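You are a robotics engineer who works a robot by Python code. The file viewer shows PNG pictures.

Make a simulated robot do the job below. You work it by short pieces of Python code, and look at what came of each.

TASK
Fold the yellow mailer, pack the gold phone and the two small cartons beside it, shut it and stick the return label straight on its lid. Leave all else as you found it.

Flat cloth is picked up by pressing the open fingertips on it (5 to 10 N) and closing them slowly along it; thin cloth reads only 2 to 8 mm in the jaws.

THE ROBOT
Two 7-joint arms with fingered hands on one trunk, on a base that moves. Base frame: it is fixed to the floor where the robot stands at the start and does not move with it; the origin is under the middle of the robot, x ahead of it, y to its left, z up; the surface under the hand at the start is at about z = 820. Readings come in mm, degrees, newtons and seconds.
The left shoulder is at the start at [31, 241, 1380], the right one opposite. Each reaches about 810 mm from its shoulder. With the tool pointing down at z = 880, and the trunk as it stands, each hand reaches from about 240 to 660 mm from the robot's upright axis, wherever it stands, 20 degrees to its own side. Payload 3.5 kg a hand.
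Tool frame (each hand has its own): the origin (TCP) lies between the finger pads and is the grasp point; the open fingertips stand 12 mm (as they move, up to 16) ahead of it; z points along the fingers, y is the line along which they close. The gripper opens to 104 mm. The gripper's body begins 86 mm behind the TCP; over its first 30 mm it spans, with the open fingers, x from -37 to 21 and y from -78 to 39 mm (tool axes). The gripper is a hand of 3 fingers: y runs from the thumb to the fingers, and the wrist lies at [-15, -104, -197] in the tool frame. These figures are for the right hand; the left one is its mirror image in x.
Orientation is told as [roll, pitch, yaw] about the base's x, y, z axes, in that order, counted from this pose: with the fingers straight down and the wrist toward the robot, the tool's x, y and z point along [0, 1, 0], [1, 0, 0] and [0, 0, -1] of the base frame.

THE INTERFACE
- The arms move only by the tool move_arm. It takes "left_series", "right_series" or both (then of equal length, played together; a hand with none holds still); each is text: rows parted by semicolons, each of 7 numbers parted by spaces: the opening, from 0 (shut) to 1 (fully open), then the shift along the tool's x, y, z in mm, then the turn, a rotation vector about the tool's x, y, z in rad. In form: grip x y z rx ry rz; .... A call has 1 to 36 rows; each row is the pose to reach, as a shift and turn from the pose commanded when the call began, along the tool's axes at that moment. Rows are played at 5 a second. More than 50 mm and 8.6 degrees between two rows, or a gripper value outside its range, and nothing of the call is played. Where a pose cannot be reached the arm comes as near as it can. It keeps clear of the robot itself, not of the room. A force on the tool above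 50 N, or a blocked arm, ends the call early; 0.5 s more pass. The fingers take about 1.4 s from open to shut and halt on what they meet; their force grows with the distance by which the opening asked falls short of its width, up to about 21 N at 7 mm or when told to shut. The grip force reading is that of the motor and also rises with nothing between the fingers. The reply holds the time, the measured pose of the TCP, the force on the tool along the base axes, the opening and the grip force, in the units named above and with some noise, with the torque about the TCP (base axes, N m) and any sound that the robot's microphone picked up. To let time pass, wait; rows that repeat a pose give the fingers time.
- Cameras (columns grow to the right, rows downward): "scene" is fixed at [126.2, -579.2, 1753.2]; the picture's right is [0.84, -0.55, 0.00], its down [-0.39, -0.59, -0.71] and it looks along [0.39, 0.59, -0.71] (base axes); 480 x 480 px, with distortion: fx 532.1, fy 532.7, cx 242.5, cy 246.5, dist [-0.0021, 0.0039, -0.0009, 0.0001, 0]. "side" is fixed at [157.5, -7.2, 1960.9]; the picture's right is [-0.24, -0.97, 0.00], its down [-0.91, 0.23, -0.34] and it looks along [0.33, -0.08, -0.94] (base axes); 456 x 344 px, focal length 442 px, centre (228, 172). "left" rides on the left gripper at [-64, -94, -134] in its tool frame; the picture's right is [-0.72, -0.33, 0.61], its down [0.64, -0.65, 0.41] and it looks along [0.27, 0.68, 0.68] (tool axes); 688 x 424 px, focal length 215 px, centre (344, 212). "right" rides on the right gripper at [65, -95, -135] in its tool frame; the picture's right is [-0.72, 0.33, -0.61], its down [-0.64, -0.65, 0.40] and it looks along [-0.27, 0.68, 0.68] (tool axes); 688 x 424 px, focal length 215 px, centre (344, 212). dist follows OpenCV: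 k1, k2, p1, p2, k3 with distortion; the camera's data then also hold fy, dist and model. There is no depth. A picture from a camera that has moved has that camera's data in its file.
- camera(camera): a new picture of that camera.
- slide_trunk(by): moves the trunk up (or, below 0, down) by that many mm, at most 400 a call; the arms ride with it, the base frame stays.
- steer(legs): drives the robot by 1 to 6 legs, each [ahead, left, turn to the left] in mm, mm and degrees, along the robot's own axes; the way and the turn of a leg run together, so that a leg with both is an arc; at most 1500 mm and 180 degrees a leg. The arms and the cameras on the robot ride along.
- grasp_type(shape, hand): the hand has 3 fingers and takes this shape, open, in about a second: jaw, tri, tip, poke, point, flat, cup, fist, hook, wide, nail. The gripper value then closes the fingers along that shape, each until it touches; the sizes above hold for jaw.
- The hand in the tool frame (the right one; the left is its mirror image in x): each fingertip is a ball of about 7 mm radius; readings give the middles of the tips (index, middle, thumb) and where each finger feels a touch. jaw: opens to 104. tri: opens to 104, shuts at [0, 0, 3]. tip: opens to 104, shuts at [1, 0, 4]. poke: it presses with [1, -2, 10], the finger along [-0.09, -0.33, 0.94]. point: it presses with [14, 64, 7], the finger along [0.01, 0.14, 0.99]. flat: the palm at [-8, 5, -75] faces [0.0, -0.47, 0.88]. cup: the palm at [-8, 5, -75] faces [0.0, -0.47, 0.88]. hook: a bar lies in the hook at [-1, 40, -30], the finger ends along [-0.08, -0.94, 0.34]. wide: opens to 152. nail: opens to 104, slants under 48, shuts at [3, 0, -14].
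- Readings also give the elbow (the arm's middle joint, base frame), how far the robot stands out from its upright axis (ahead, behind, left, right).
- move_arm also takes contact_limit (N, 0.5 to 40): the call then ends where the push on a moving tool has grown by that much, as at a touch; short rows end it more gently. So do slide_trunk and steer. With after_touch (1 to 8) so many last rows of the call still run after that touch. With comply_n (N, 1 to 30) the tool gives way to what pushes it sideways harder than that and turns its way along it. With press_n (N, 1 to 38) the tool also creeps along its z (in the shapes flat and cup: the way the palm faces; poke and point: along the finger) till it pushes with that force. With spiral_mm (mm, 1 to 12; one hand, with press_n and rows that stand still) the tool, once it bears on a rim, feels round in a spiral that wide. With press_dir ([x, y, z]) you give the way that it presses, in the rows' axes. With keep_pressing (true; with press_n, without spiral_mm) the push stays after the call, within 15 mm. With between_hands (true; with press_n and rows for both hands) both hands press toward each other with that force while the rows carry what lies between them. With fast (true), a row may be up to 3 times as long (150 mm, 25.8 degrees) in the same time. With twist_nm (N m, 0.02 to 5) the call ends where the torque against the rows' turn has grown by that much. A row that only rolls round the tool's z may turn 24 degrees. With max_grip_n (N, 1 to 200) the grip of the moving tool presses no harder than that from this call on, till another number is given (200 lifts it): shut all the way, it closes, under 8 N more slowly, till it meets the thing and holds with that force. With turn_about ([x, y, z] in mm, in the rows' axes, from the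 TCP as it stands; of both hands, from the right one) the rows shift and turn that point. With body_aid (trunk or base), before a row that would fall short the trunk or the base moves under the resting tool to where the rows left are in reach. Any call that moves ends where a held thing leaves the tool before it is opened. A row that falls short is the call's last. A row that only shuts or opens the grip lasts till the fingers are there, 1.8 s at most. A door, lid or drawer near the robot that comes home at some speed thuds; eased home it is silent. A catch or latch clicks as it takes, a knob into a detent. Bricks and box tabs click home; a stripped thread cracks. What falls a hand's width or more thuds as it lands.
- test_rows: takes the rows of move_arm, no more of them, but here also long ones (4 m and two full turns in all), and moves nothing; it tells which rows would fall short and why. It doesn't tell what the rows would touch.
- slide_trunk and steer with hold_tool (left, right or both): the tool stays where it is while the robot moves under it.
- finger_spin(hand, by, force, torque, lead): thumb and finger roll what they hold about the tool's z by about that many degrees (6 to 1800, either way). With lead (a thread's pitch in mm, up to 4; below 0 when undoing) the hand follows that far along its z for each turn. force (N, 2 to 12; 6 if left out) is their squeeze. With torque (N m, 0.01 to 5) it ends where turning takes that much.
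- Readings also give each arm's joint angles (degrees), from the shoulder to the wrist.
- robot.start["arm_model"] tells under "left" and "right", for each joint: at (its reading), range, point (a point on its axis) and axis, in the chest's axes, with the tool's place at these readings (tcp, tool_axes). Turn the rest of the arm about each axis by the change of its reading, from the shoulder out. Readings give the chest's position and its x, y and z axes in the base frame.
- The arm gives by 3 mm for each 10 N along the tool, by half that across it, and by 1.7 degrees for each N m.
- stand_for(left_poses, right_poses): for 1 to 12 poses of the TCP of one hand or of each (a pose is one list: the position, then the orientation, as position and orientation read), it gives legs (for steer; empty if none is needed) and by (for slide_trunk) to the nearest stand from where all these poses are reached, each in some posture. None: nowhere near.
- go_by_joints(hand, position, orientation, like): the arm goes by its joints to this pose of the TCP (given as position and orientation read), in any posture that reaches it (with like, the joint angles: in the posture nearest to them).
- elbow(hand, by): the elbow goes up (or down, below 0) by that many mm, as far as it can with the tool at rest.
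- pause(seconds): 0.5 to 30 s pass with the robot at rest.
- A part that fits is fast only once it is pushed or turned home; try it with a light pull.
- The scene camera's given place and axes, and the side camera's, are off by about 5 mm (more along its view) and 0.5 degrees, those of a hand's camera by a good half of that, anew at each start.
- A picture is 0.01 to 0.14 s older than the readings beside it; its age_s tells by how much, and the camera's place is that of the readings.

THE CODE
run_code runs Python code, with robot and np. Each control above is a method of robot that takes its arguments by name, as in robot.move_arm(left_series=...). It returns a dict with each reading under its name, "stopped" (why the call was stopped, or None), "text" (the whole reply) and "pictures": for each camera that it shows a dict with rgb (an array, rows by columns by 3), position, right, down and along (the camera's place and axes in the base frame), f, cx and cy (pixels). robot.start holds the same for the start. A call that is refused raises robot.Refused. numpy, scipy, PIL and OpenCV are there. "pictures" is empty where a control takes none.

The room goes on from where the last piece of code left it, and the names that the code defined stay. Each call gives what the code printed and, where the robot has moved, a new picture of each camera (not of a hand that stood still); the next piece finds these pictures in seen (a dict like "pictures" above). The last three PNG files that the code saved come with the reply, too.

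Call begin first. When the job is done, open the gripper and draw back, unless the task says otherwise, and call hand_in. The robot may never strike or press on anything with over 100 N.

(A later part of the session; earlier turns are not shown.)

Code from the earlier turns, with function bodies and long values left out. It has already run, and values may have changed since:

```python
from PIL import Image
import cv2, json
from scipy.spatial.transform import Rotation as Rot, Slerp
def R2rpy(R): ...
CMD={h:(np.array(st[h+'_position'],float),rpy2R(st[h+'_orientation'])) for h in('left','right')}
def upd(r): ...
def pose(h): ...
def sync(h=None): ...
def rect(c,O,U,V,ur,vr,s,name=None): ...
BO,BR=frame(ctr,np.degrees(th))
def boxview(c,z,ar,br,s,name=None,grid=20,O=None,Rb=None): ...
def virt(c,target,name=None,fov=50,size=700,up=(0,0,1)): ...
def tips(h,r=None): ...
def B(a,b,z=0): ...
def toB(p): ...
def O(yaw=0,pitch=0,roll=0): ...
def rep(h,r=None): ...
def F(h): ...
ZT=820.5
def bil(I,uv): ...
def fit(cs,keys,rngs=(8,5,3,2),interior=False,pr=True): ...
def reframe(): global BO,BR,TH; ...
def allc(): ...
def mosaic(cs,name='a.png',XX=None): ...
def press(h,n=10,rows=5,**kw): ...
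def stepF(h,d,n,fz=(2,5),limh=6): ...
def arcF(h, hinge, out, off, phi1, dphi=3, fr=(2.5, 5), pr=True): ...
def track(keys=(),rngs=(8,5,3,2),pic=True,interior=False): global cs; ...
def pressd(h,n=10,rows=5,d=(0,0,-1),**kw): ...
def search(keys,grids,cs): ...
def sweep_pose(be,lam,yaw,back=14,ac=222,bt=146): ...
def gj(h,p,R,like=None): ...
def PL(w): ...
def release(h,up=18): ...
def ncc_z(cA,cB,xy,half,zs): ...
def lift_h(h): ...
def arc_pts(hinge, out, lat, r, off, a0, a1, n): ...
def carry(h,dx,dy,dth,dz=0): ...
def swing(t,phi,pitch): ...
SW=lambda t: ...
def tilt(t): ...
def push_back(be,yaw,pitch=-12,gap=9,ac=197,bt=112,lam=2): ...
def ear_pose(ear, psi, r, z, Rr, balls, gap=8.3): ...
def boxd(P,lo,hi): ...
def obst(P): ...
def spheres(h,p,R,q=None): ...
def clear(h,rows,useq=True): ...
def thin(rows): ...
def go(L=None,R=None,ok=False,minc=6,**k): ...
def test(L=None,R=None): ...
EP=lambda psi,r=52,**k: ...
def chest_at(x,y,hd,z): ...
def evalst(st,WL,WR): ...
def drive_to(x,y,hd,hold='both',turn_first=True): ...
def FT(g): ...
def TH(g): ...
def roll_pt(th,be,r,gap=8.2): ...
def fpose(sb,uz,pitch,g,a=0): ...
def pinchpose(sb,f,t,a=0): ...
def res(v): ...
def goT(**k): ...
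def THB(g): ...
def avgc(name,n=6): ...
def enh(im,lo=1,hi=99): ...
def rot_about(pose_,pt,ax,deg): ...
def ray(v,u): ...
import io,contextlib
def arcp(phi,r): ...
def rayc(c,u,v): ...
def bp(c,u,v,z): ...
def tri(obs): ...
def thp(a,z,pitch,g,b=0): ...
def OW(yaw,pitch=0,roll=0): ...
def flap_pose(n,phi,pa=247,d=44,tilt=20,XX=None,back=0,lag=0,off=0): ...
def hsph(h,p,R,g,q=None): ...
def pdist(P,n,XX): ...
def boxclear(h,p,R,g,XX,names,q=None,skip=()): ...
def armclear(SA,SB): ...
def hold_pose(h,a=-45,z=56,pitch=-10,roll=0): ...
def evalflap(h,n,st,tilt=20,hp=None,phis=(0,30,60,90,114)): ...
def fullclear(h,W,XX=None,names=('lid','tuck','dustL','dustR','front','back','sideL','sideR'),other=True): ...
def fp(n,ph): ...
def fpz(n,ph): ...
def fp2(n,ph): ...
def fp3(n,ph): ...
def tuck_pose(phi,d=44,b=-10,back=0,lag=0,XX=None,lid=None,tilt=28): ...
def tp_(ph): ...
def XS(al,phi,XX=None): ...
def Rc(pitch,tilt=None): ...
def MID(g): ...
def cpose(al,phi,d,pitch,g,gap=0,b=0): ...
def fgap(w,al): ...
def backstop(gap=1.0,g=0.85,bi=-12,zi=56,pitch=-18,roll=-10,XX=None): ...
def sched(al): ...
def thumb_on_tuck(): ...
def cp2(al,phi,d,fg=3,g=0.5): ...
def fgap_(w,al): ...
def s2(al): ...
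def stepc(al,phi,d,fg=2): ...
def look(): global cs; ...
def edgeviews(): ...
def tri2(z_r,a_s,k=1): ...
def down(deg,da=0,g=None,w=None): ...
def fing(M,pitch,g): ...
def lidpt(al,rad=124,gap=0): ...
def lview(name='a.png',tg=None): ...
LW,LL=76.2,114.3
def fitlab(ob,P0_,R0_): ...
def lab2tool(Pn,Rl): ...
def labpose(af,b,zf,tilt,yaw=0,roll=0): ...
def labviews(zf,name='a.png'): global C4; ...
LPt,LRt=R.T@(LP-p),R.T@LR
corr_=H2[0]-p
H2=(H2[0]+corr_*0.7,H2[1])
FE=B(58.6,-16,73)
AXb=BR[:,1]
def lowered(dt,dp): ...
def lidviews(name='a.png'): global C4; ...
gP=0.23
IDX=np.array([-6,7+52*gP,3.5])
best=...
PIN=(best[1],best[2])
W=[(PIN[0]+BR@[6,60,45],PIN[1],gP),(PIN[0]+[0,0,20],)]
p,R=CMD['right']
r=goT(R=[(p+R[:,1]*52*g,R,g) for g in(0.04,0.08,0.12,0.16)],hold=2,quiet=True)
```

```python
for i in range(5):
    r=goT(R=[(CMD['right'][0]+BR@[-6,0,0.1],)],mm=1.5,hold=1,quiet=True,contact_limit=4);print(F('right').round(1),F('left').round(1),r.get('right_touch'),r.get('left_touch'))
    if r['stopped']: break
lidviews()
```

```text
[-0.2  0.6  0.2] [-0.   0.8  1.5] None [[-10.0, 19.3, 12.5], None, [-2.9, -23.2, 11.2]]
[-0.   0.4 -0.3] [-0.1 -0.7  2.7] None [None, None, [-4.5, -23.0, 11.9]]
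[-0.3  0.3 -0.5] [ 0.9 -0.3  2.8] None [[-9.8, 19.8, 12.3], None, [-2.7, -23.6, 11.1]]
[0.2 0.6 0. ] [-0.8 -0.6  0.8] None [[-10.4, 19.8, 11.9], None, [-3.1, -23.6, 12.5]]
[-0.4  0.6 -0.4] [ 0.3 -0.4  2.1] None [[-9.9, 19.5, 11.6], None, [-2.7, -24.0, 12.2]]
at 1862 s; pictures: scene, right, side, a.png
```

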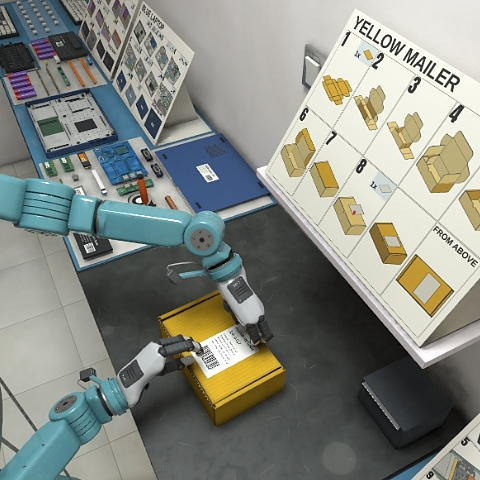

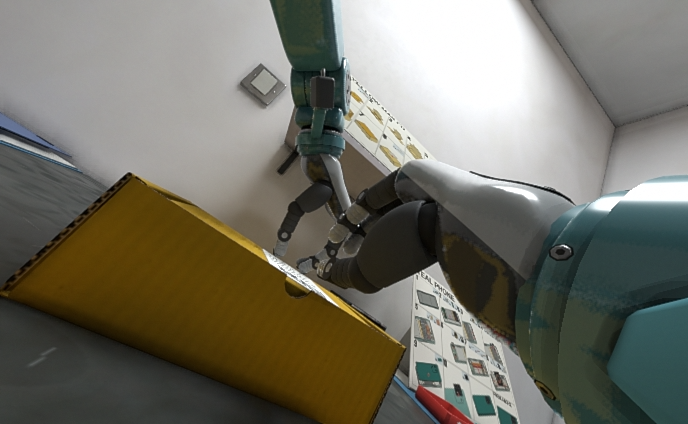

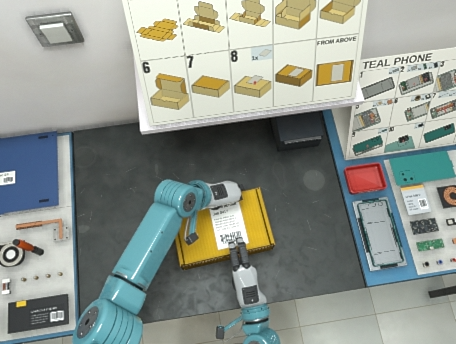

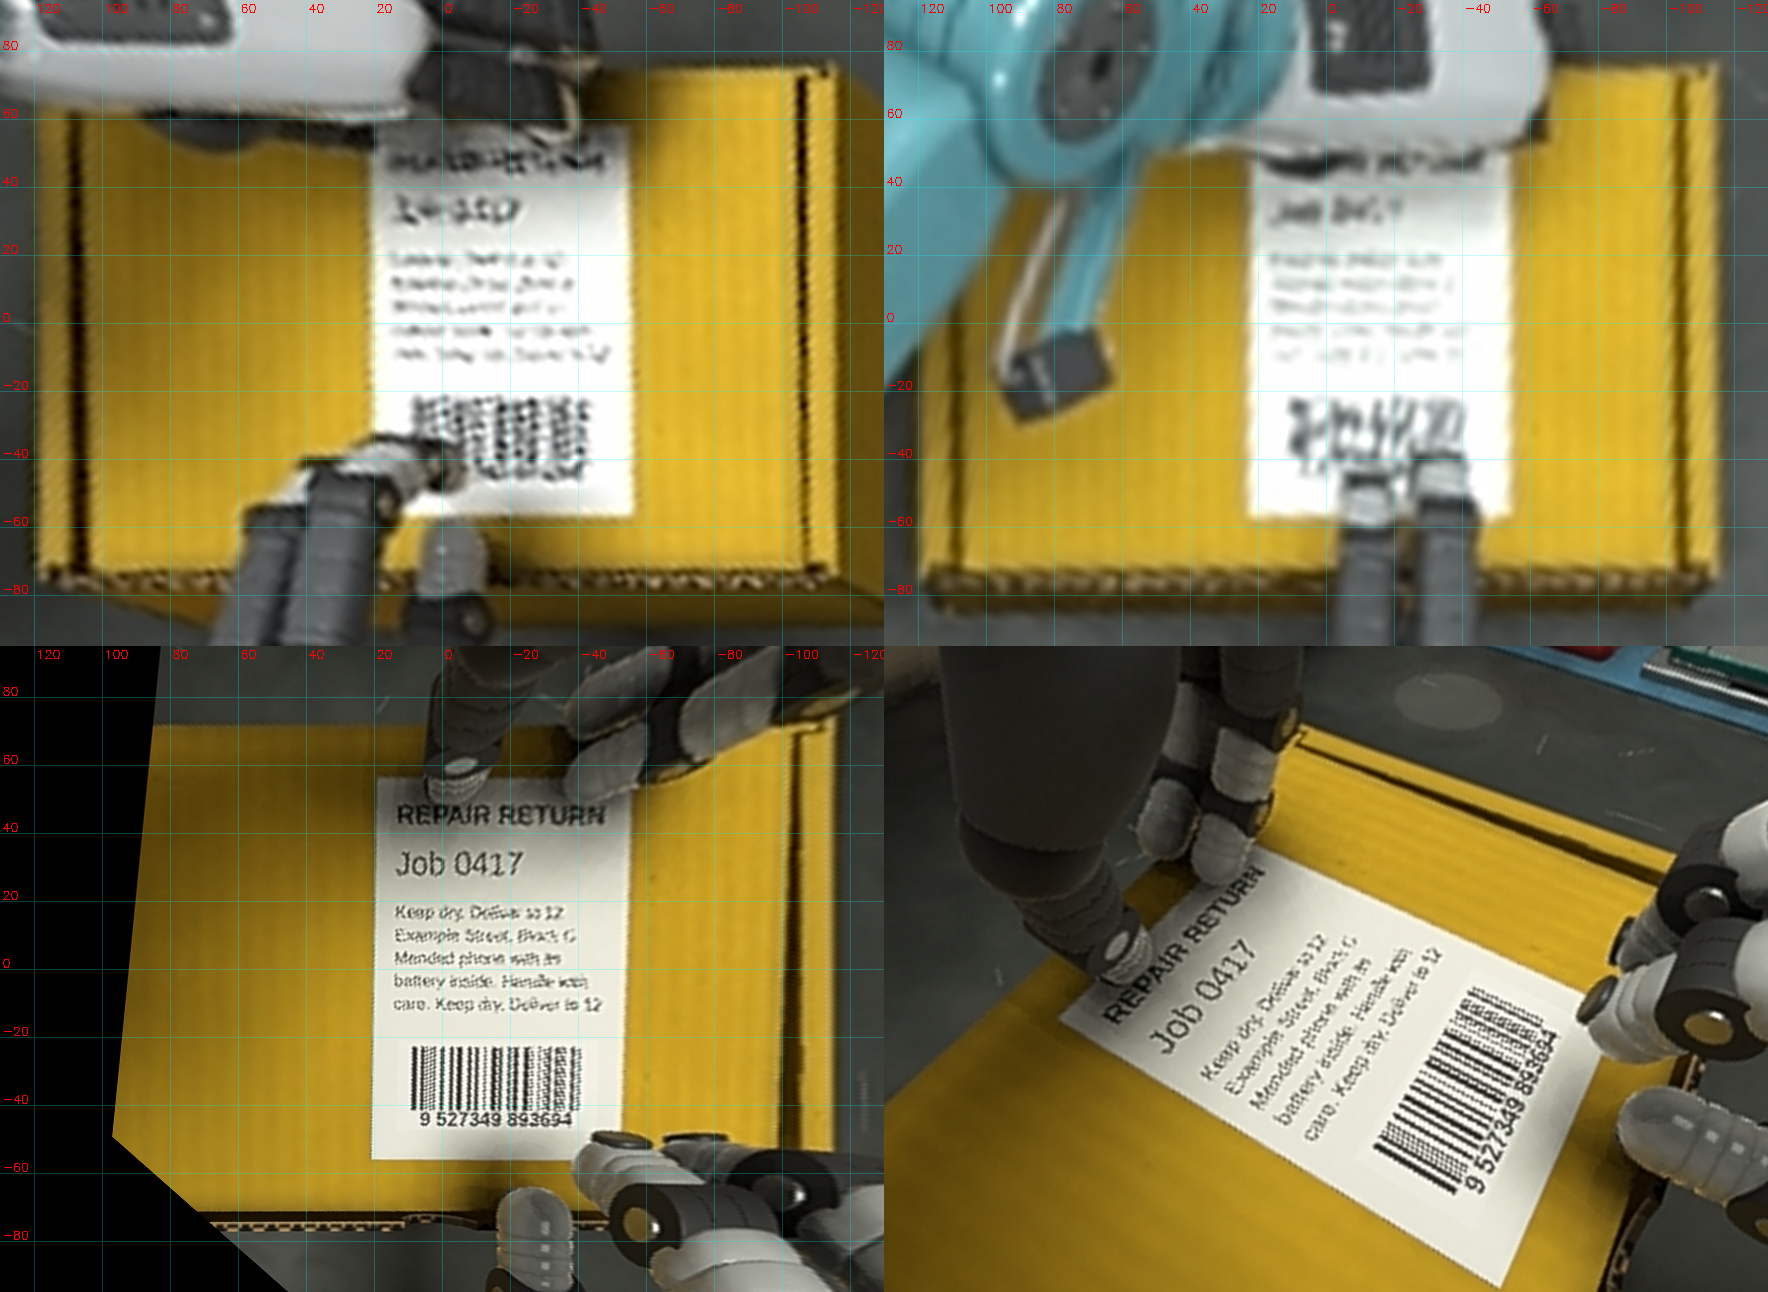

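```python
W=[(CMD['right'][0]+BR@[-5,0,40],),(B(-75,-150,175),O(0,-55),0.6),(B(-50,-250,175),O(15,-25),1.0)]
fullclear('right',W);test(R=W)
r=go(R=W,mm=18,quiet=True)
def heard(r): return [l for l in r['text'].split('\n') if 'joints allow' not in l and not any(l.startswith(k) for k in('time_s','left_','right_','trunk travel','robot x','stands out','chest'))]
r=pressd('left',10,12);print(heard(r))
release('left',10)
RP=O(-88,-0.5,2)
for a in(0,-25,-45,22,42):
    r=go(L=[(B(a-2,-16,94),RP,0.36)],mm=10,hold=1,quiet=True)
    with contextlib.redirect_stdout(io.StringIO()): r=go(L=[(B(a-2,-16,78),)],mm=2,contact_limit=2.0,quiet=True)
    r=pressd('left',10,14);print(heard(r))
    release('left',10)
r=go(L=[(B(20,60,130),O(-85,0,0))],mm=15,hold=1,quiet=True)
lidviews()
```

```text
right 25 {'lid': (24, 'thumb0.00', 0), 'tuck': (24, 'thumb0.00', 0), 'front': (22, 'thumb0.00', 0)}
right clearance (57.7, 'table', 'cam', 0)
['every row is in reach']
left tcp [ 54.3 -16.8  86.3] tips [[51.8, -36.2, 81.7], [68.9, -33.2, 83.8], [52.1, 3.0, 82.7]] F [-1.3  0.2 10.5] op 24.4 {'left_mean force': [-0.91, 0.78, 8.94], 'left_touch': [[-10.2, 20.4, 12.1], None, [-3.0, -22.6, 11.9]]}
[]
left tcp [ -2.6 -18.6  82.4] tips [[-6.4, -44.0, 78.5], [9.3, -42.4, 78.5], [-4.0, 9.1, 79.4]] F [-1.1  1.   7.9] op 38.5 {'left_mean force': [-0.88, 0.74, 9.58], 'left_touch': [[-10.1, 27.7, 12.2], None, [-3.8, -30.9, 11.8]]}
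[]
left tcp [-26.6 -16.1  82.7] tips [[-32.0, -42.1, 78.1], [-14.9, -39.9, 78.9], [-27.5, 10.8, 79.7]] F [-1.8  0.9 10.1] op 38.1 {'left_mean force': [-1.21, 0.51, 9.14], 'left_touch': [None, None, [-3.5, -29.8, 11.5]]}
[]
left tcp [-46.  -16.4  82.7] tips [[-51.1, -42.5, 78.2], [-33.6, -41.6, 78.9], [-47.4, 10.7, 79.5]] F [-0.9 -0.6  9.3] op 37.5 {'left_mean force': [-0.82, 0.84, 9.55], 'left_touch': [None, None, [-4.4, -30.1, 11.7]]}
[]
left tcp [ 19.8 -16.3  84.6] tips [[14.4, -42.3, 80.1], [32.0, -41.6, 80.7], [18.6, 10.8, 81.5]] F [-2.   1.  10.5] op 35.9 {'left_mean force': [-0.92, 0.76, 9.51], 'left_touch': [[-9.9, 26.8, 12.6], None, [-2.6, -29.8, 12.4]]}
[]
left tcp [ 43.5 -15.6  84.1] tips [[38.3, -41.6, 79.5], [55.9, -40.7, 80.1], [42.2, 11.0, 80.3]] F [-0.6  2.   9.2] op 38.3 {'left_mean force': [-1.11, 1.73, 9.61], 'left_touch': [[-10.0, 26.8, 12.1], None, [-4.3, -29.8, 11.8]]}
[]
at 1909 s; pictures: scene, right, left, side, a.png
```

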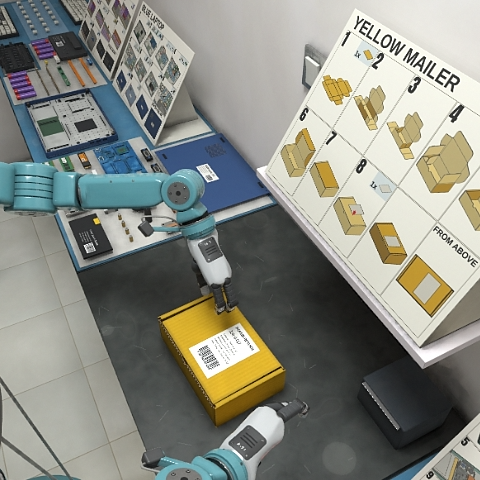

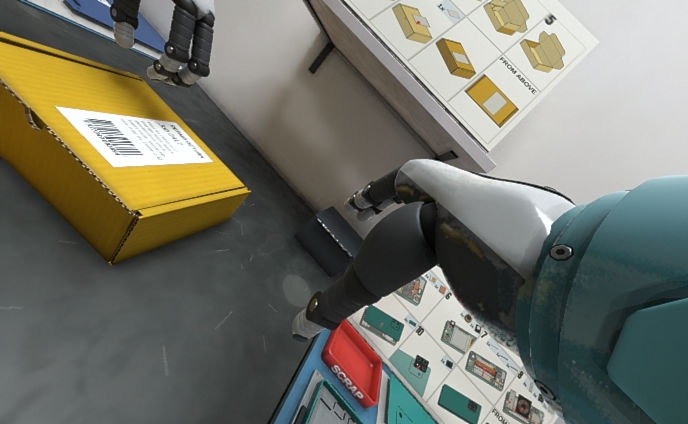

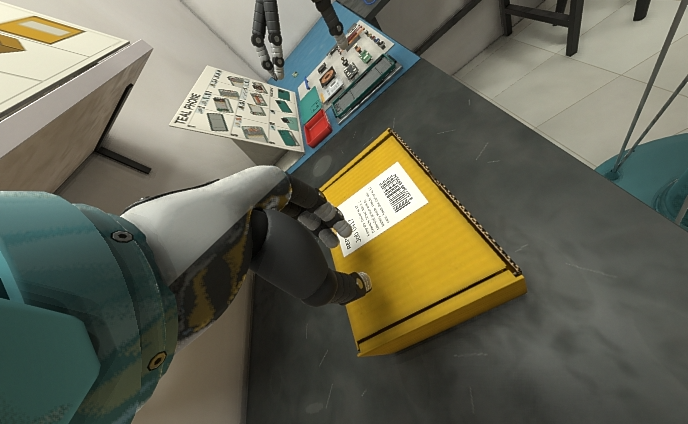

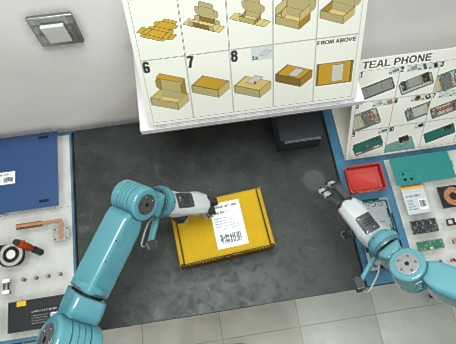

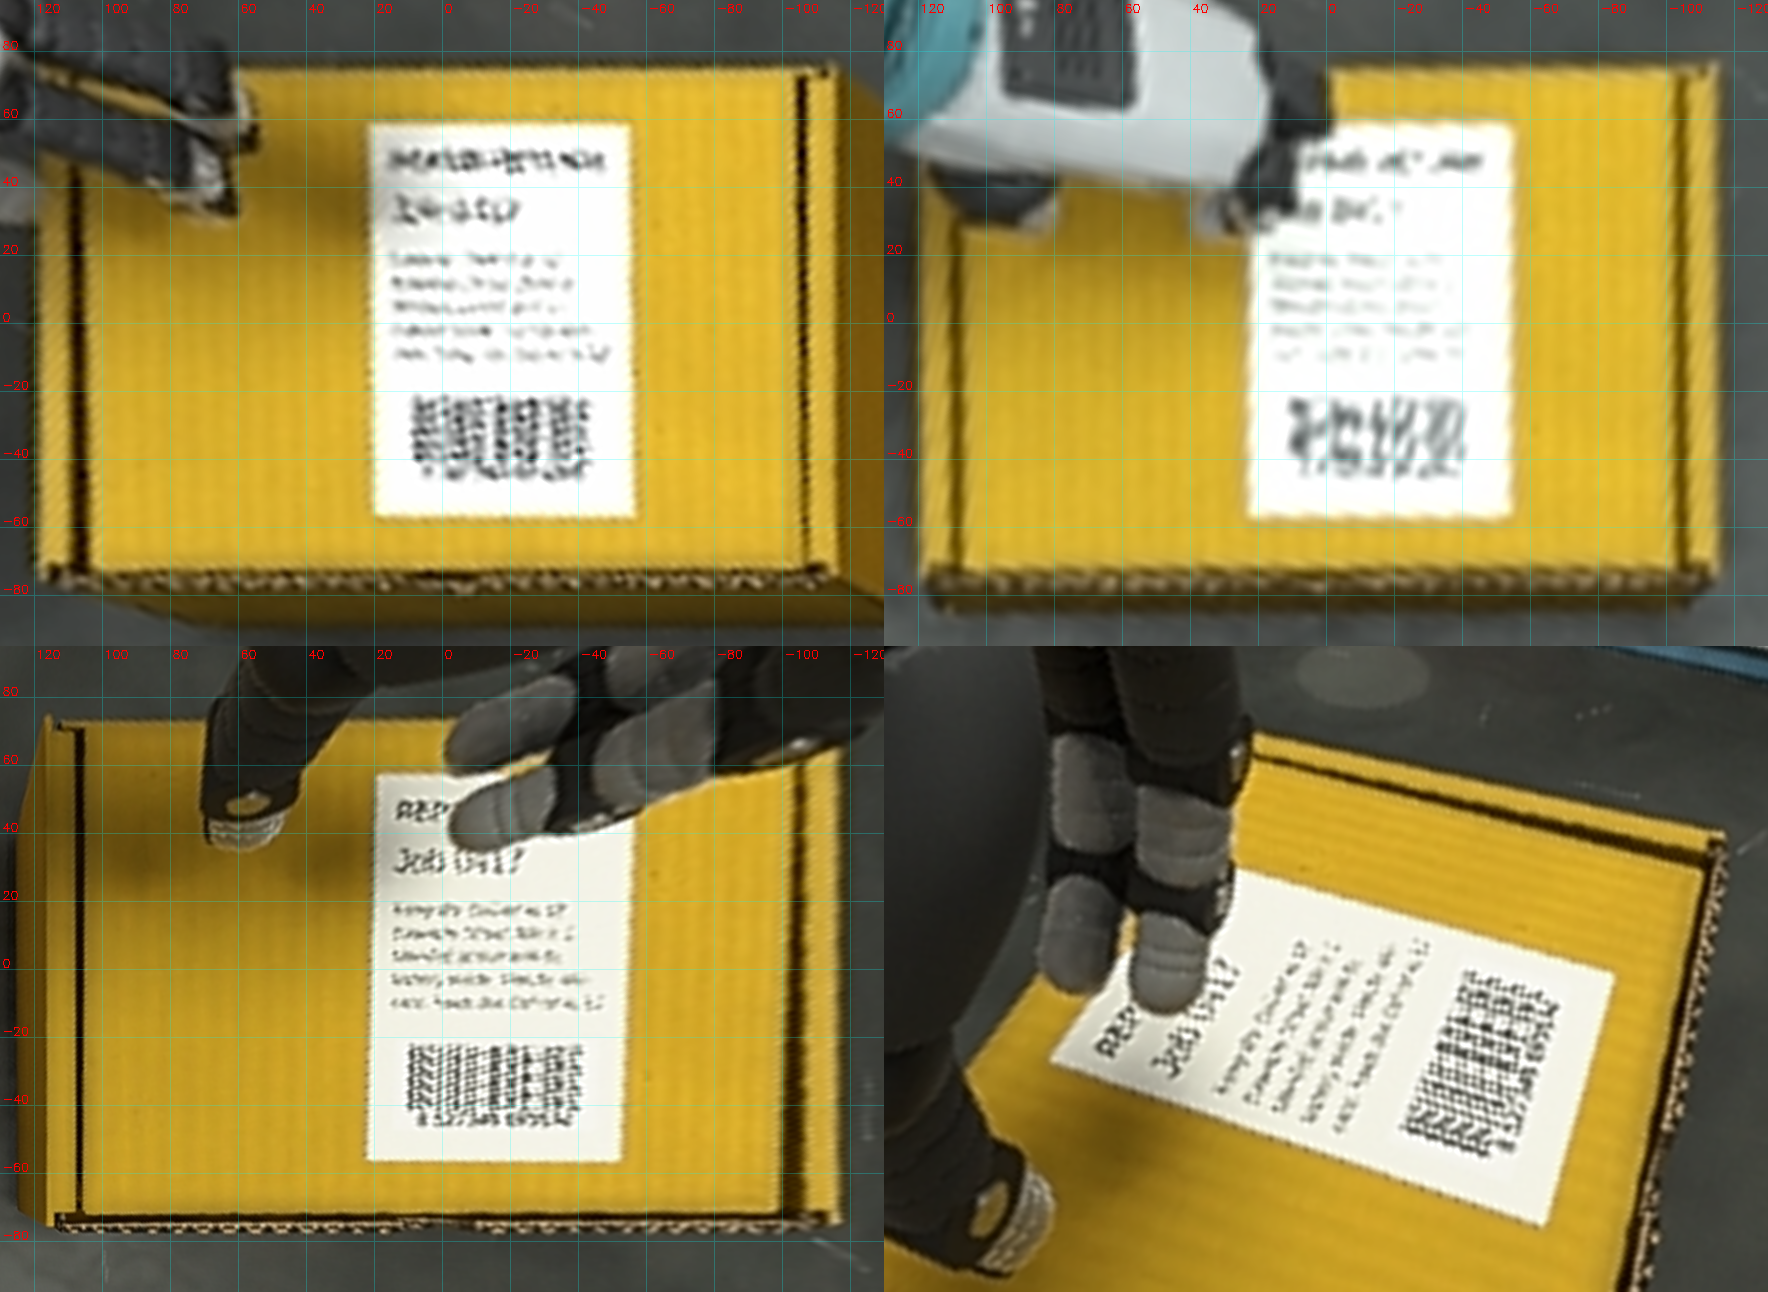

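```python
def labmeas():
    out=[]
    for c in(avgc('side',4),avgc('scene',4)):
        im=rect(c,B(0,0,72),-BR[:,1],BR[:,0],(-130,130),(-95,95),4).astype(float)
        bl=im[...,2];m=(bl>(np.percentile(bl[200:560,440:700],80)+np.median(bl[200:560,800:880]))/2).astype(np.uint8)
        m[:, :380]=0;m[:,800:]=0;m[:110]=0;m[650:]=0
        m=cv2.morphologyEx(m,cv2.MORPH_CLOSE,np.ones((15,15),np.uint8))
        ct=max(cv2.findContours(m,cv2.RETR_EXTERNAL,cv2.CHAIN_APPROX_NONE)[0],key=cv2.contourArea);(cx,cy),(w,h),an=cv2.minAreaRect(ct)
        g=im[200:560,:,0].mean(0);jl=60+np.argmin(g[60:130]);jr=900+np.argmin(g[900:970])
        out.append(dict(a=round(95-cy/4,1),b=round(130-cx/4,1),size=(round(w/4,1),round(h/4,1)),ang=round((an+45)%90-45,2),gapL=130-jl/4,gapR=130-jr/4))
    for o in out: print(o)
r=go(L=[(B(20,150,135),)],quiet=True);labmeas()
r=go(L=[(B(-2,-12,110),RP,0.3),(B(-2,-12,92),)],mm=15,hold=1,quiet=True)
with contextlib.redirect_stdout(io.StringIO()): r=go(L=[(B(-2,-12,78),)],mm=2,contact_limit=1.5,quiet=True)
r=pressd('left',3,6)
for i in range(4):
    r=go(L=[(CMD['left'][0]+BR@[0,-2.5,0],)],mm=0.8,hold=2,press_n=3,keep_pressing=True,quiet=True);print(toB(r['left_position']),np.round(np.array(r['left_mean force'])@BR,2),np.round(toB(tips('left'))[:,1],1))
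release('left',15)
r=go(L=[(B(0,40,125),),(B(20,150,135),O(-85,0,0))],mm=15,quiet=True);labmeas()
```

```text
{'a': 1.2, 'b': -15.9, 'size': (78.3, 117.1), 'ang': 0.33, 'gapL': np.float64(109.0), 'gapR': np.float64(-104.25)}
{'a': 1.1, 'b': -17.1, 'size': (116.7, 77.0), 'ang': -0.74, 'gapL': np.float64(107.75), 'gapR': np.float64(-105.75)}
left tcp [ -3.  -13.8  84.8] tips [[-8.0, -36.8, 80.7], [8.9, -35.7, 81.8], [-4.2, 9.4, 80.4]] F [ 0.3 -0.1  4.6] op 30.4 {'left_mean force': [-0.35, 0.36, 3.39], 'left_touch': [None, None, [-4.4, -27.4, 12.9]]}
[ -1.7 -16.   82.8] [-0.6  1.4  3.1] [-39.  -37.9   9. ]
[ -1.8 -18.4  83.3] [-0.5  1.2  2.6] [-41.4 -40.3   5.2]
[ -2.6 -21.1  83.2] [-0.1  0.6  1.8] [-44.1 -43.    2.3]
[ -4.  -23.9  84.7] [-0.2  1.   2.3] [-46.9 -45.8  -0.6]
{'a': 1.2, 'b': -15.9, 'size': (78.3, 117.1), 'ang': 0.3, 'gapL': np.float64(109.0), 'gapR': np.float64(-104.25)}
{'a': 1.1, 'b': -17.1, 'size': (116.7, 77.0), 'ang': -0.74, 'gapL': np.float64(107.75), 'gapR': np.float64(-105.75)}
at 1927 s; pictures: scene, left, side
```

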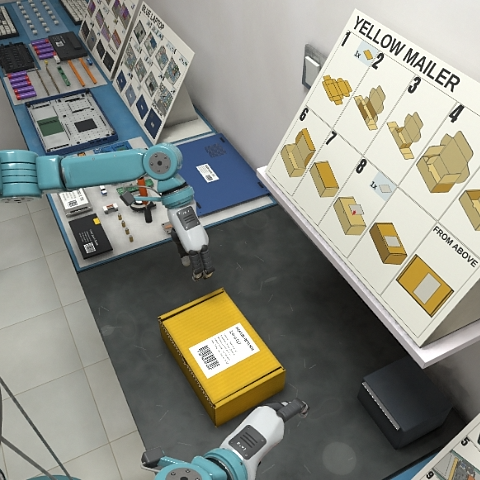

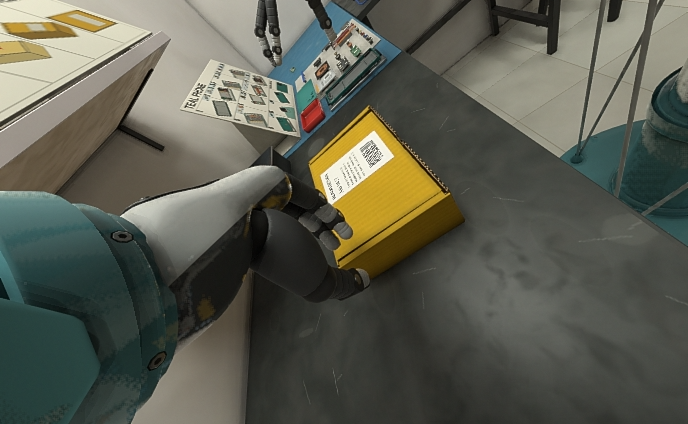

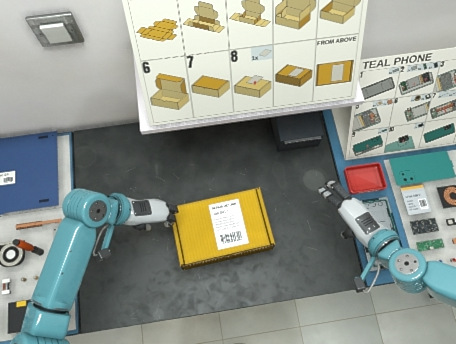

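```python
r=go(L=[(B(0,30,120),RP,0.06)],mm=15,quiet=True)
for a,n in((0,14),(-35,12),(35,12)):
    r=go(L=[(B(a-1,-16,95),RP,0.06)],mm=10,hold=1,quiet=True)
    with contextlib.redirect_stdout(io.StringIO()): r=go(L=[(B(a-1,-16,78),)],mm=2,contact_limit=2.0,quiet=True)
    r=pressd('left',n,16);print(heard(r))
    release('left',12)
WL=[(B(20,20,140),O(-80,0,0),0.5),(B(-30,190,190),O(-55,-5,0),1.0),(np.array([310,220,ZT+210]),OW(-40,-10))]
WR=[(np.array([320,-320,ZT+200]),OW(30,-15),1.0)]
fullclear('left',WL);fullclear('right',WR);test(L=WL,R=WR)
r=go(L=WL,R=WR,mm=20,hold=3)
r=upd(robot.pause(seconds=20))
labmeas()
sc2=avgc('scene',4);sd2=avgc('side',4)
Image.fromarray(sc2['rgb']).resize((960,960),Image.LANCZOS).save('a.png')
Image.fromarray(sd2['rgb']).resize((1368,1032),Image.LANCZOS).save('b.png')
Image.fromarray(np.hstack([virt(avgc(h,2),B(0,0,45),None,fov=50,size=800)['rgb'] for h in('left','right')])).save('c.png')
```

```text
left tcp [ -1.7 -16.2  84.4] tips [[-8.2, -26.3, 79.9], [9.5, -26.0, 80.8], [-2.3, -5.4, 81.6]] F [-2.2  3.5 13.9] op 6.2 {'left_mean force': [-1.93, 3.41, 13.43], 'left_touch': [None, None, [-4.7, -14.7, 11.9]]}
[]
left tcp [-35.6 -16.5  80.1] tips [[-41.2, -22.4, 76.4], [-24.6, -23.7, 77.0], [-35.9, -8.9, 79.3]] F [-0.8 -0.2 12.9] op 6.6 {'left_mean force': [-0.84, 1.89, 10.97], 'left_touch': [[-8.7, 6.7, 9.9], [6.8, 6.0, 10.9], [-4.1, -9.0, 10.6]]}
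[]
left tcp [ 32.8 -16.7  84.7] tips [[27.2, -27.4, 80.6], [44.1, -25.7, 81.1], [32.5, -5.4, 82.3]] F [-2.2  3.  11.2] op 6.5 {'left_mean force': [-1.3, 2.61, 11.65], 'left_touch': [None, None, [-4.5, -14.1, 11.7]]}
[]
left 32 {'lid': (17, 'fing0.00', 0)}
right 4 {}
left clearance (82.3, 'shelf', 'wrist', 0)
right clearance (186.0, 'shelf', 'palm', 0)
['every row is in reach']
  !! left off by 3.9 mm 0.4 deg [ 2.3  3.  -0.9]
t 1959.2 stopped None
  left [312.3, 223.0, 1029.6] [-0.3, -10.3, -40.1] F [-0.5, 0.6, 0.1] op 97.3 gf 0.1
  right [319.7, -321.3, 1019.8] [0.2, -15.3, 29.8] F [0.0, -0.5, -0.4] op 103.0 gf 0.0
{'a': 1.3, 'b': -16.0, 'size': (78.3, 117.2), 'ang': 0.24, 'gapL': np.float64(109.0), 'gapR': np.float64(-104.25)}
{'a': 1.2, 'b': -17.2, 'size': (116.8, 77.1), 'ang': -0.81, 'gapL': np.float64(107.5), 'gapR': np.float64(-106.0)}
at 1992 s; pictures: scene, right, left, side, a.png, b.png, c.png
```

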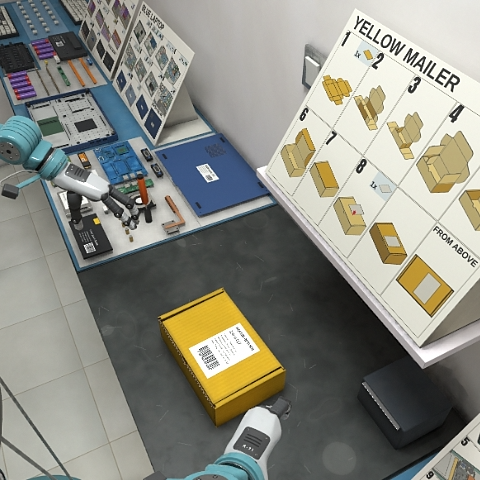

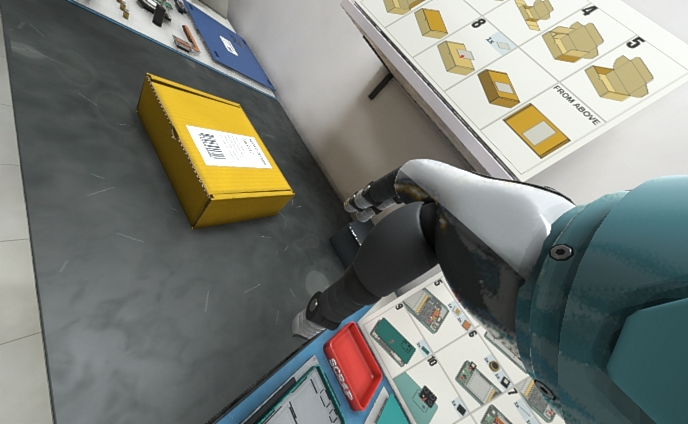

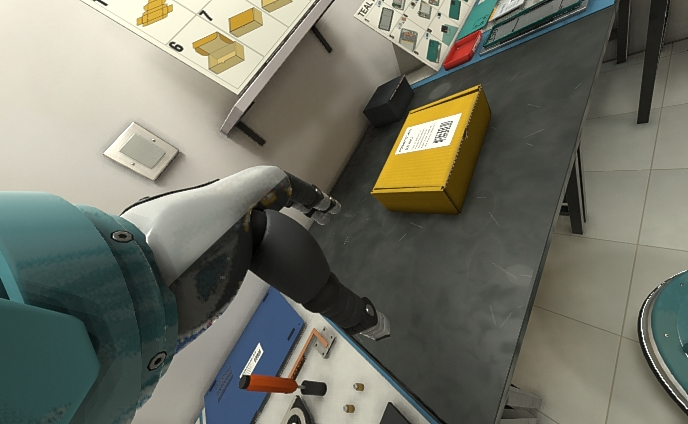

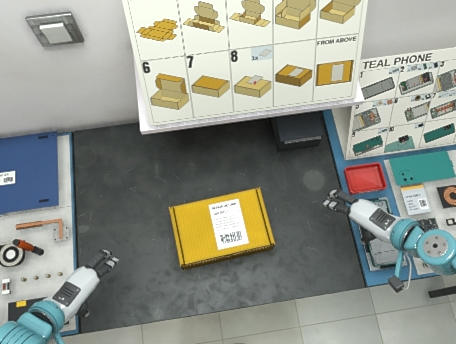

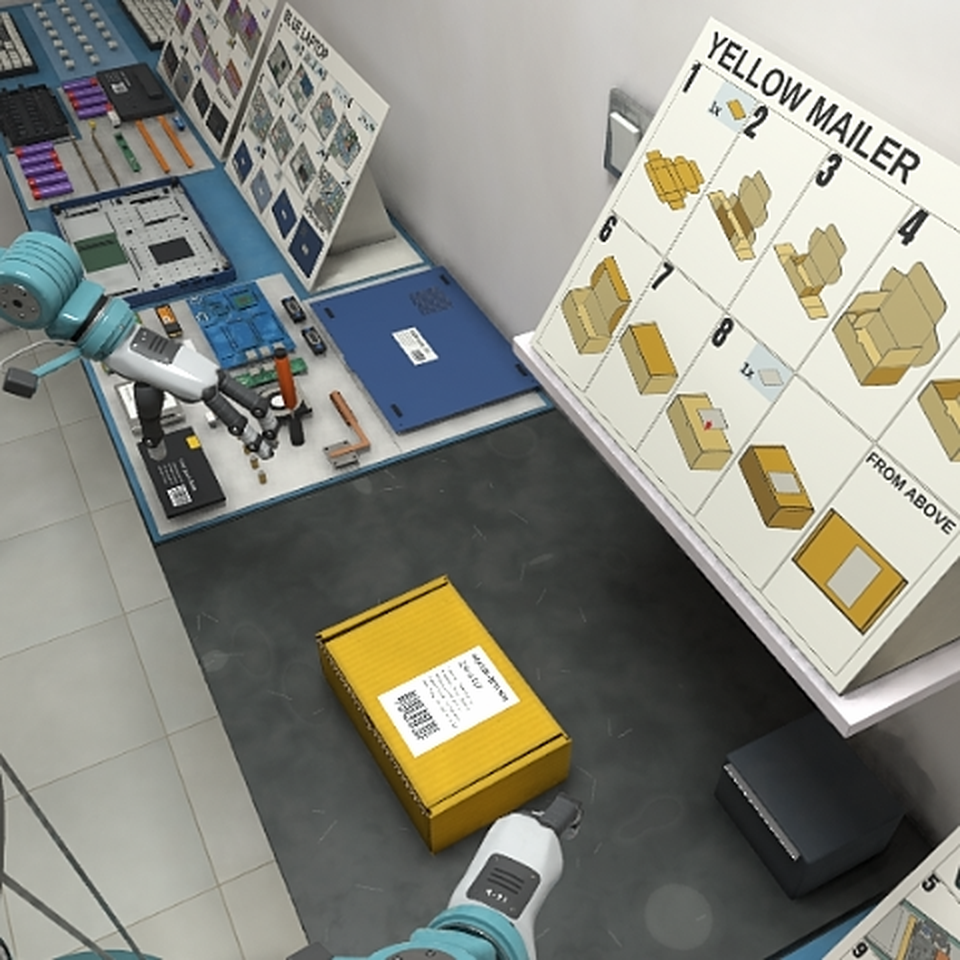

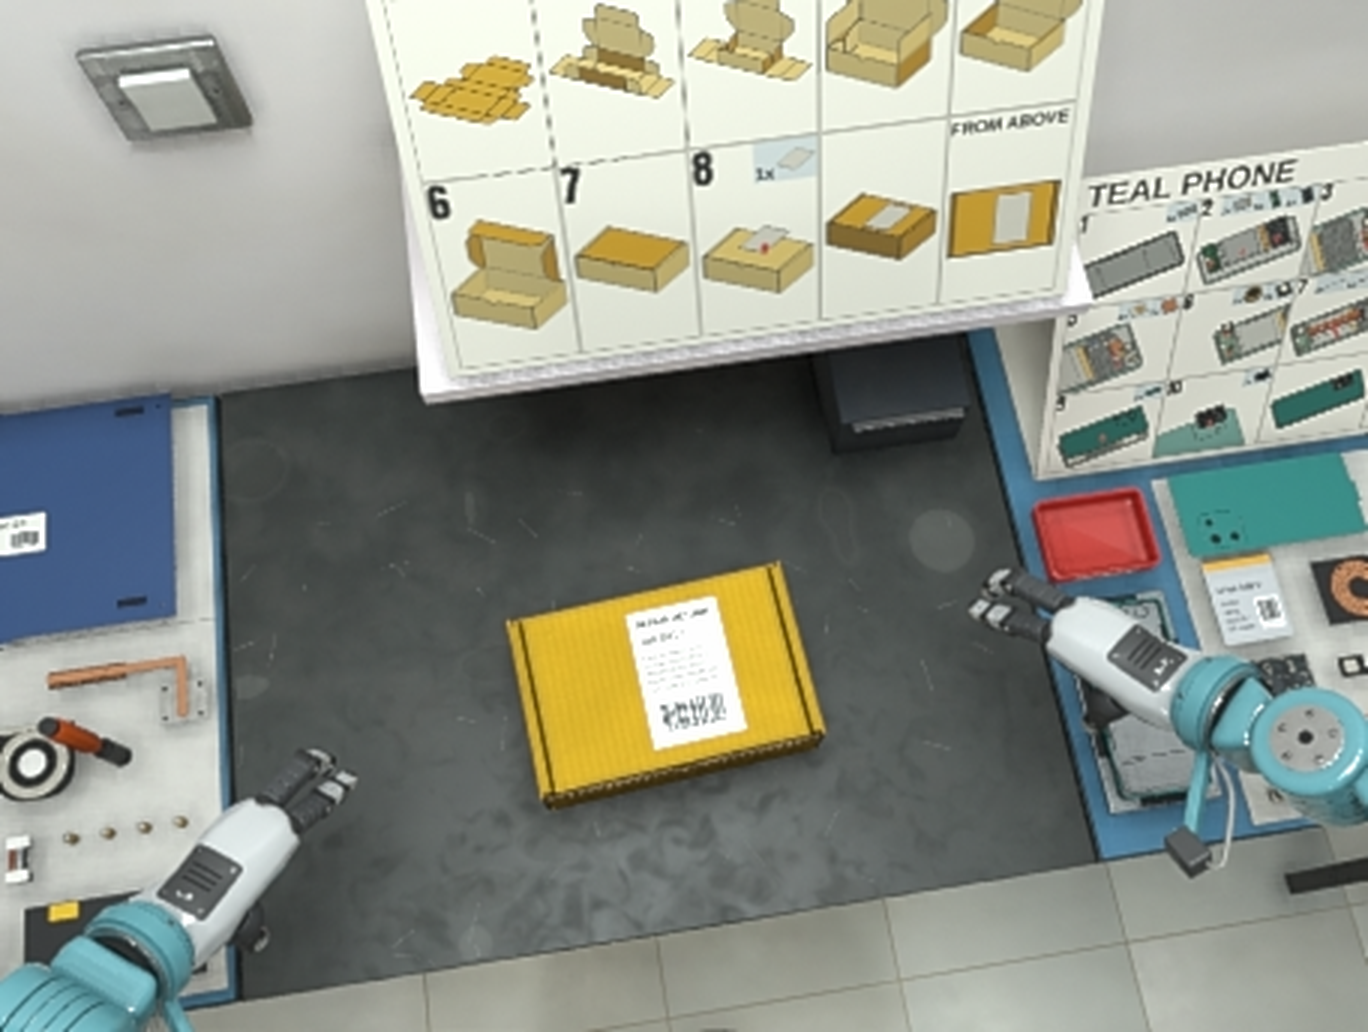

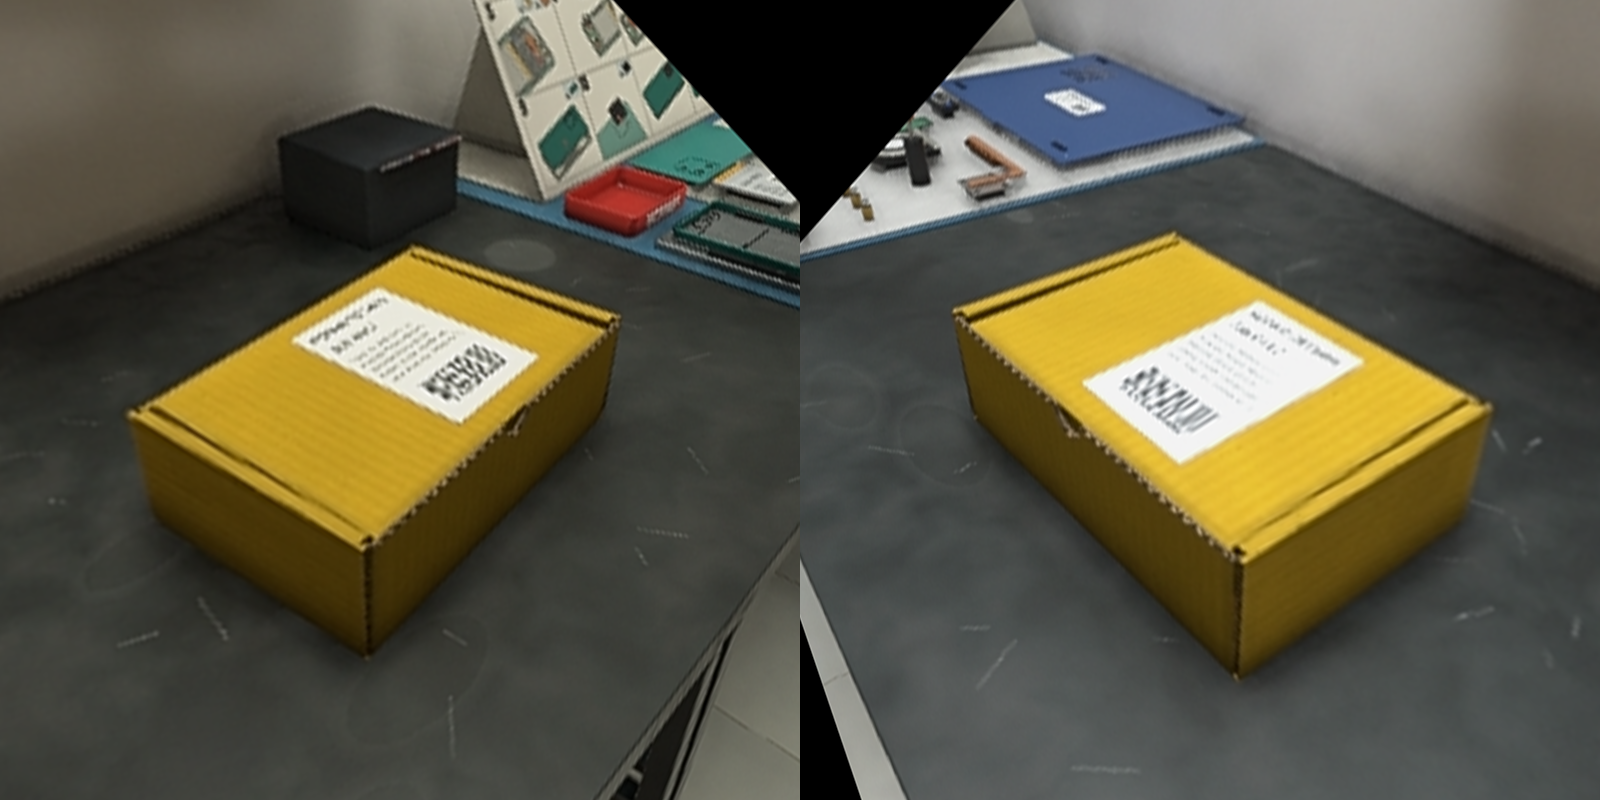

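```python
st=robot.start['pictures']
rows=[]
for n,c in(('scene',sc2),('side',sd2)):
    a=st[n]['rgb'].astype(float);b=c['rgb'].astype(float);b*=np.median(a/(b+1))
    d=np.clip(cv2.GaussianBlur(abs(a-b).mean(2),(0,0),0.8)*5,0,255)
    row=np.hstack([a,np.clip(b,0,255),np.dstack([d]*3)]).astype(np.uint8);rows.append(cv2.resize(row,(1900,int(row.shape[0]*1900/row.shape[1])),interpolation=cv2.INTER_CUBIC))
Image.fromarray(np.vstack(rows)).save('a.png')
```

```text
at 1992 s; pictures: a.png
```

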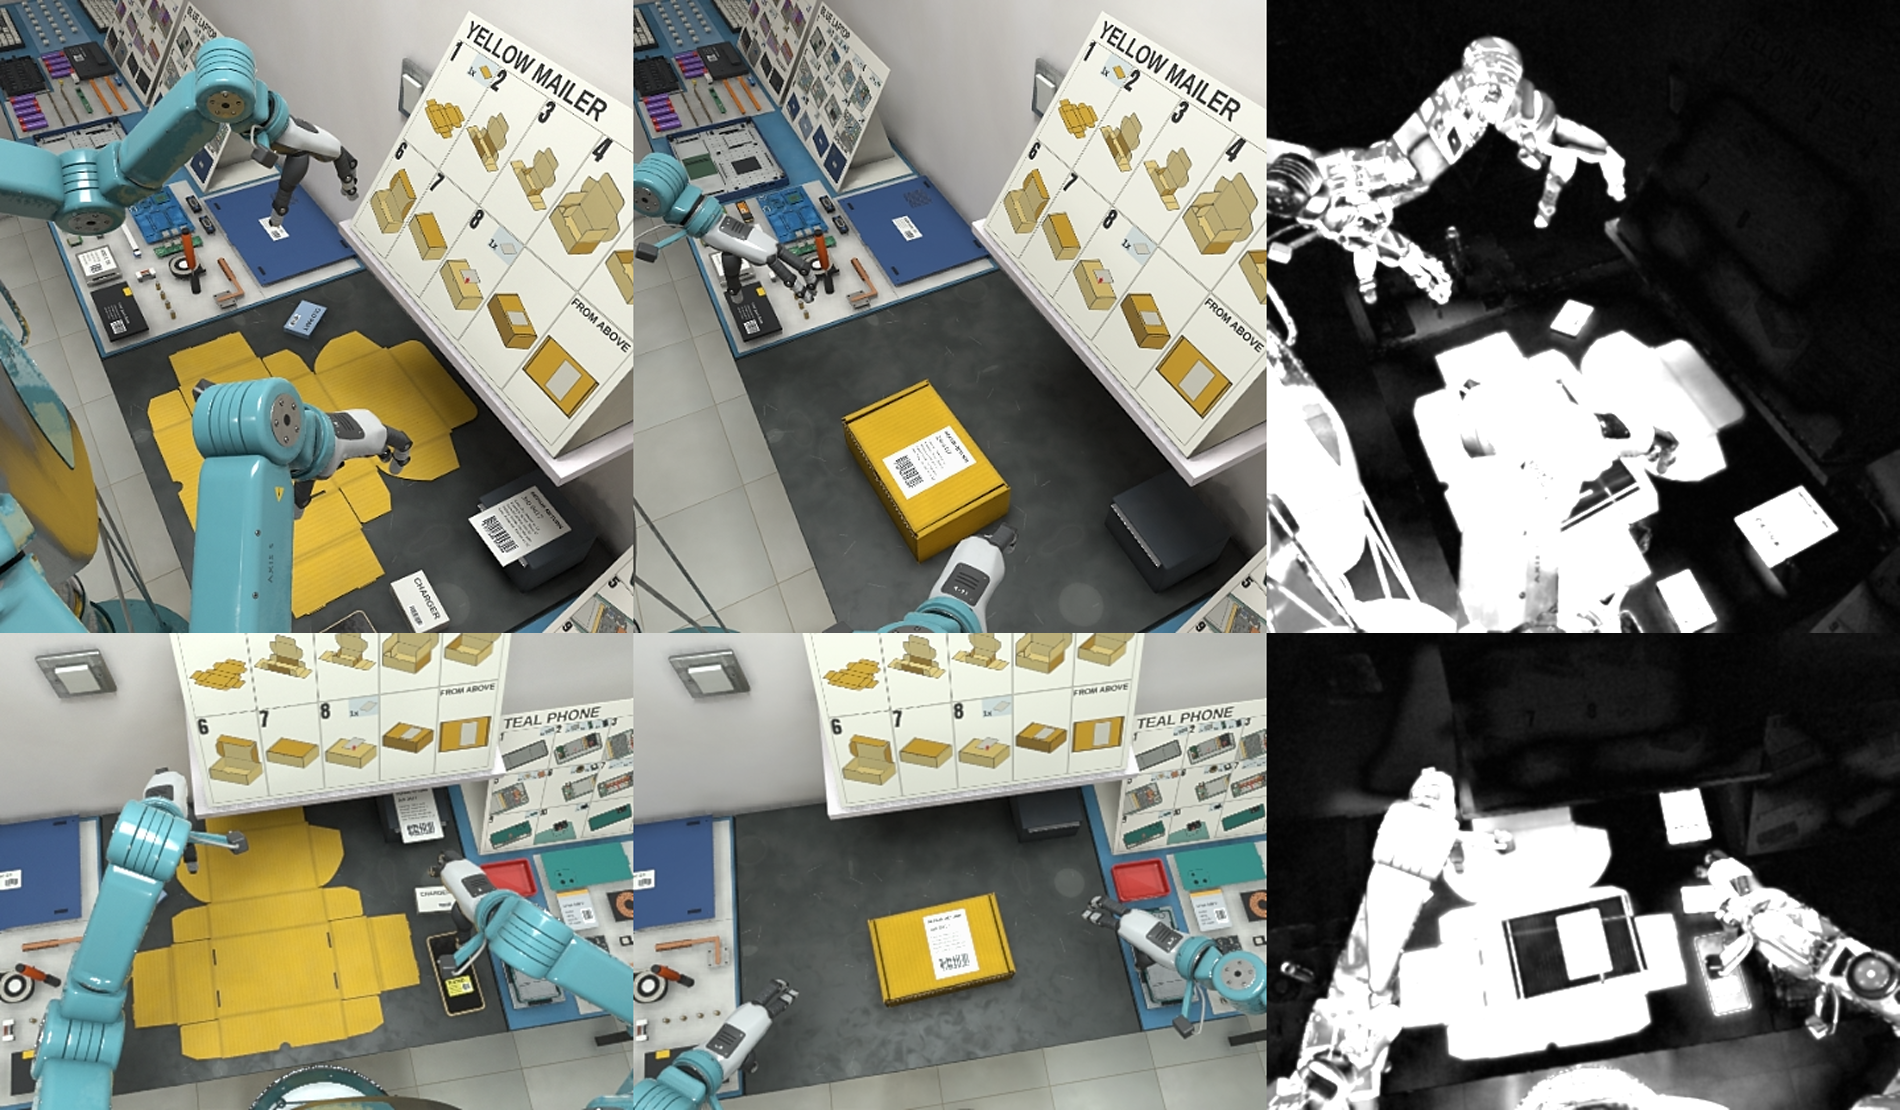

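Request:
hand_in()

```text
Handed in.
```

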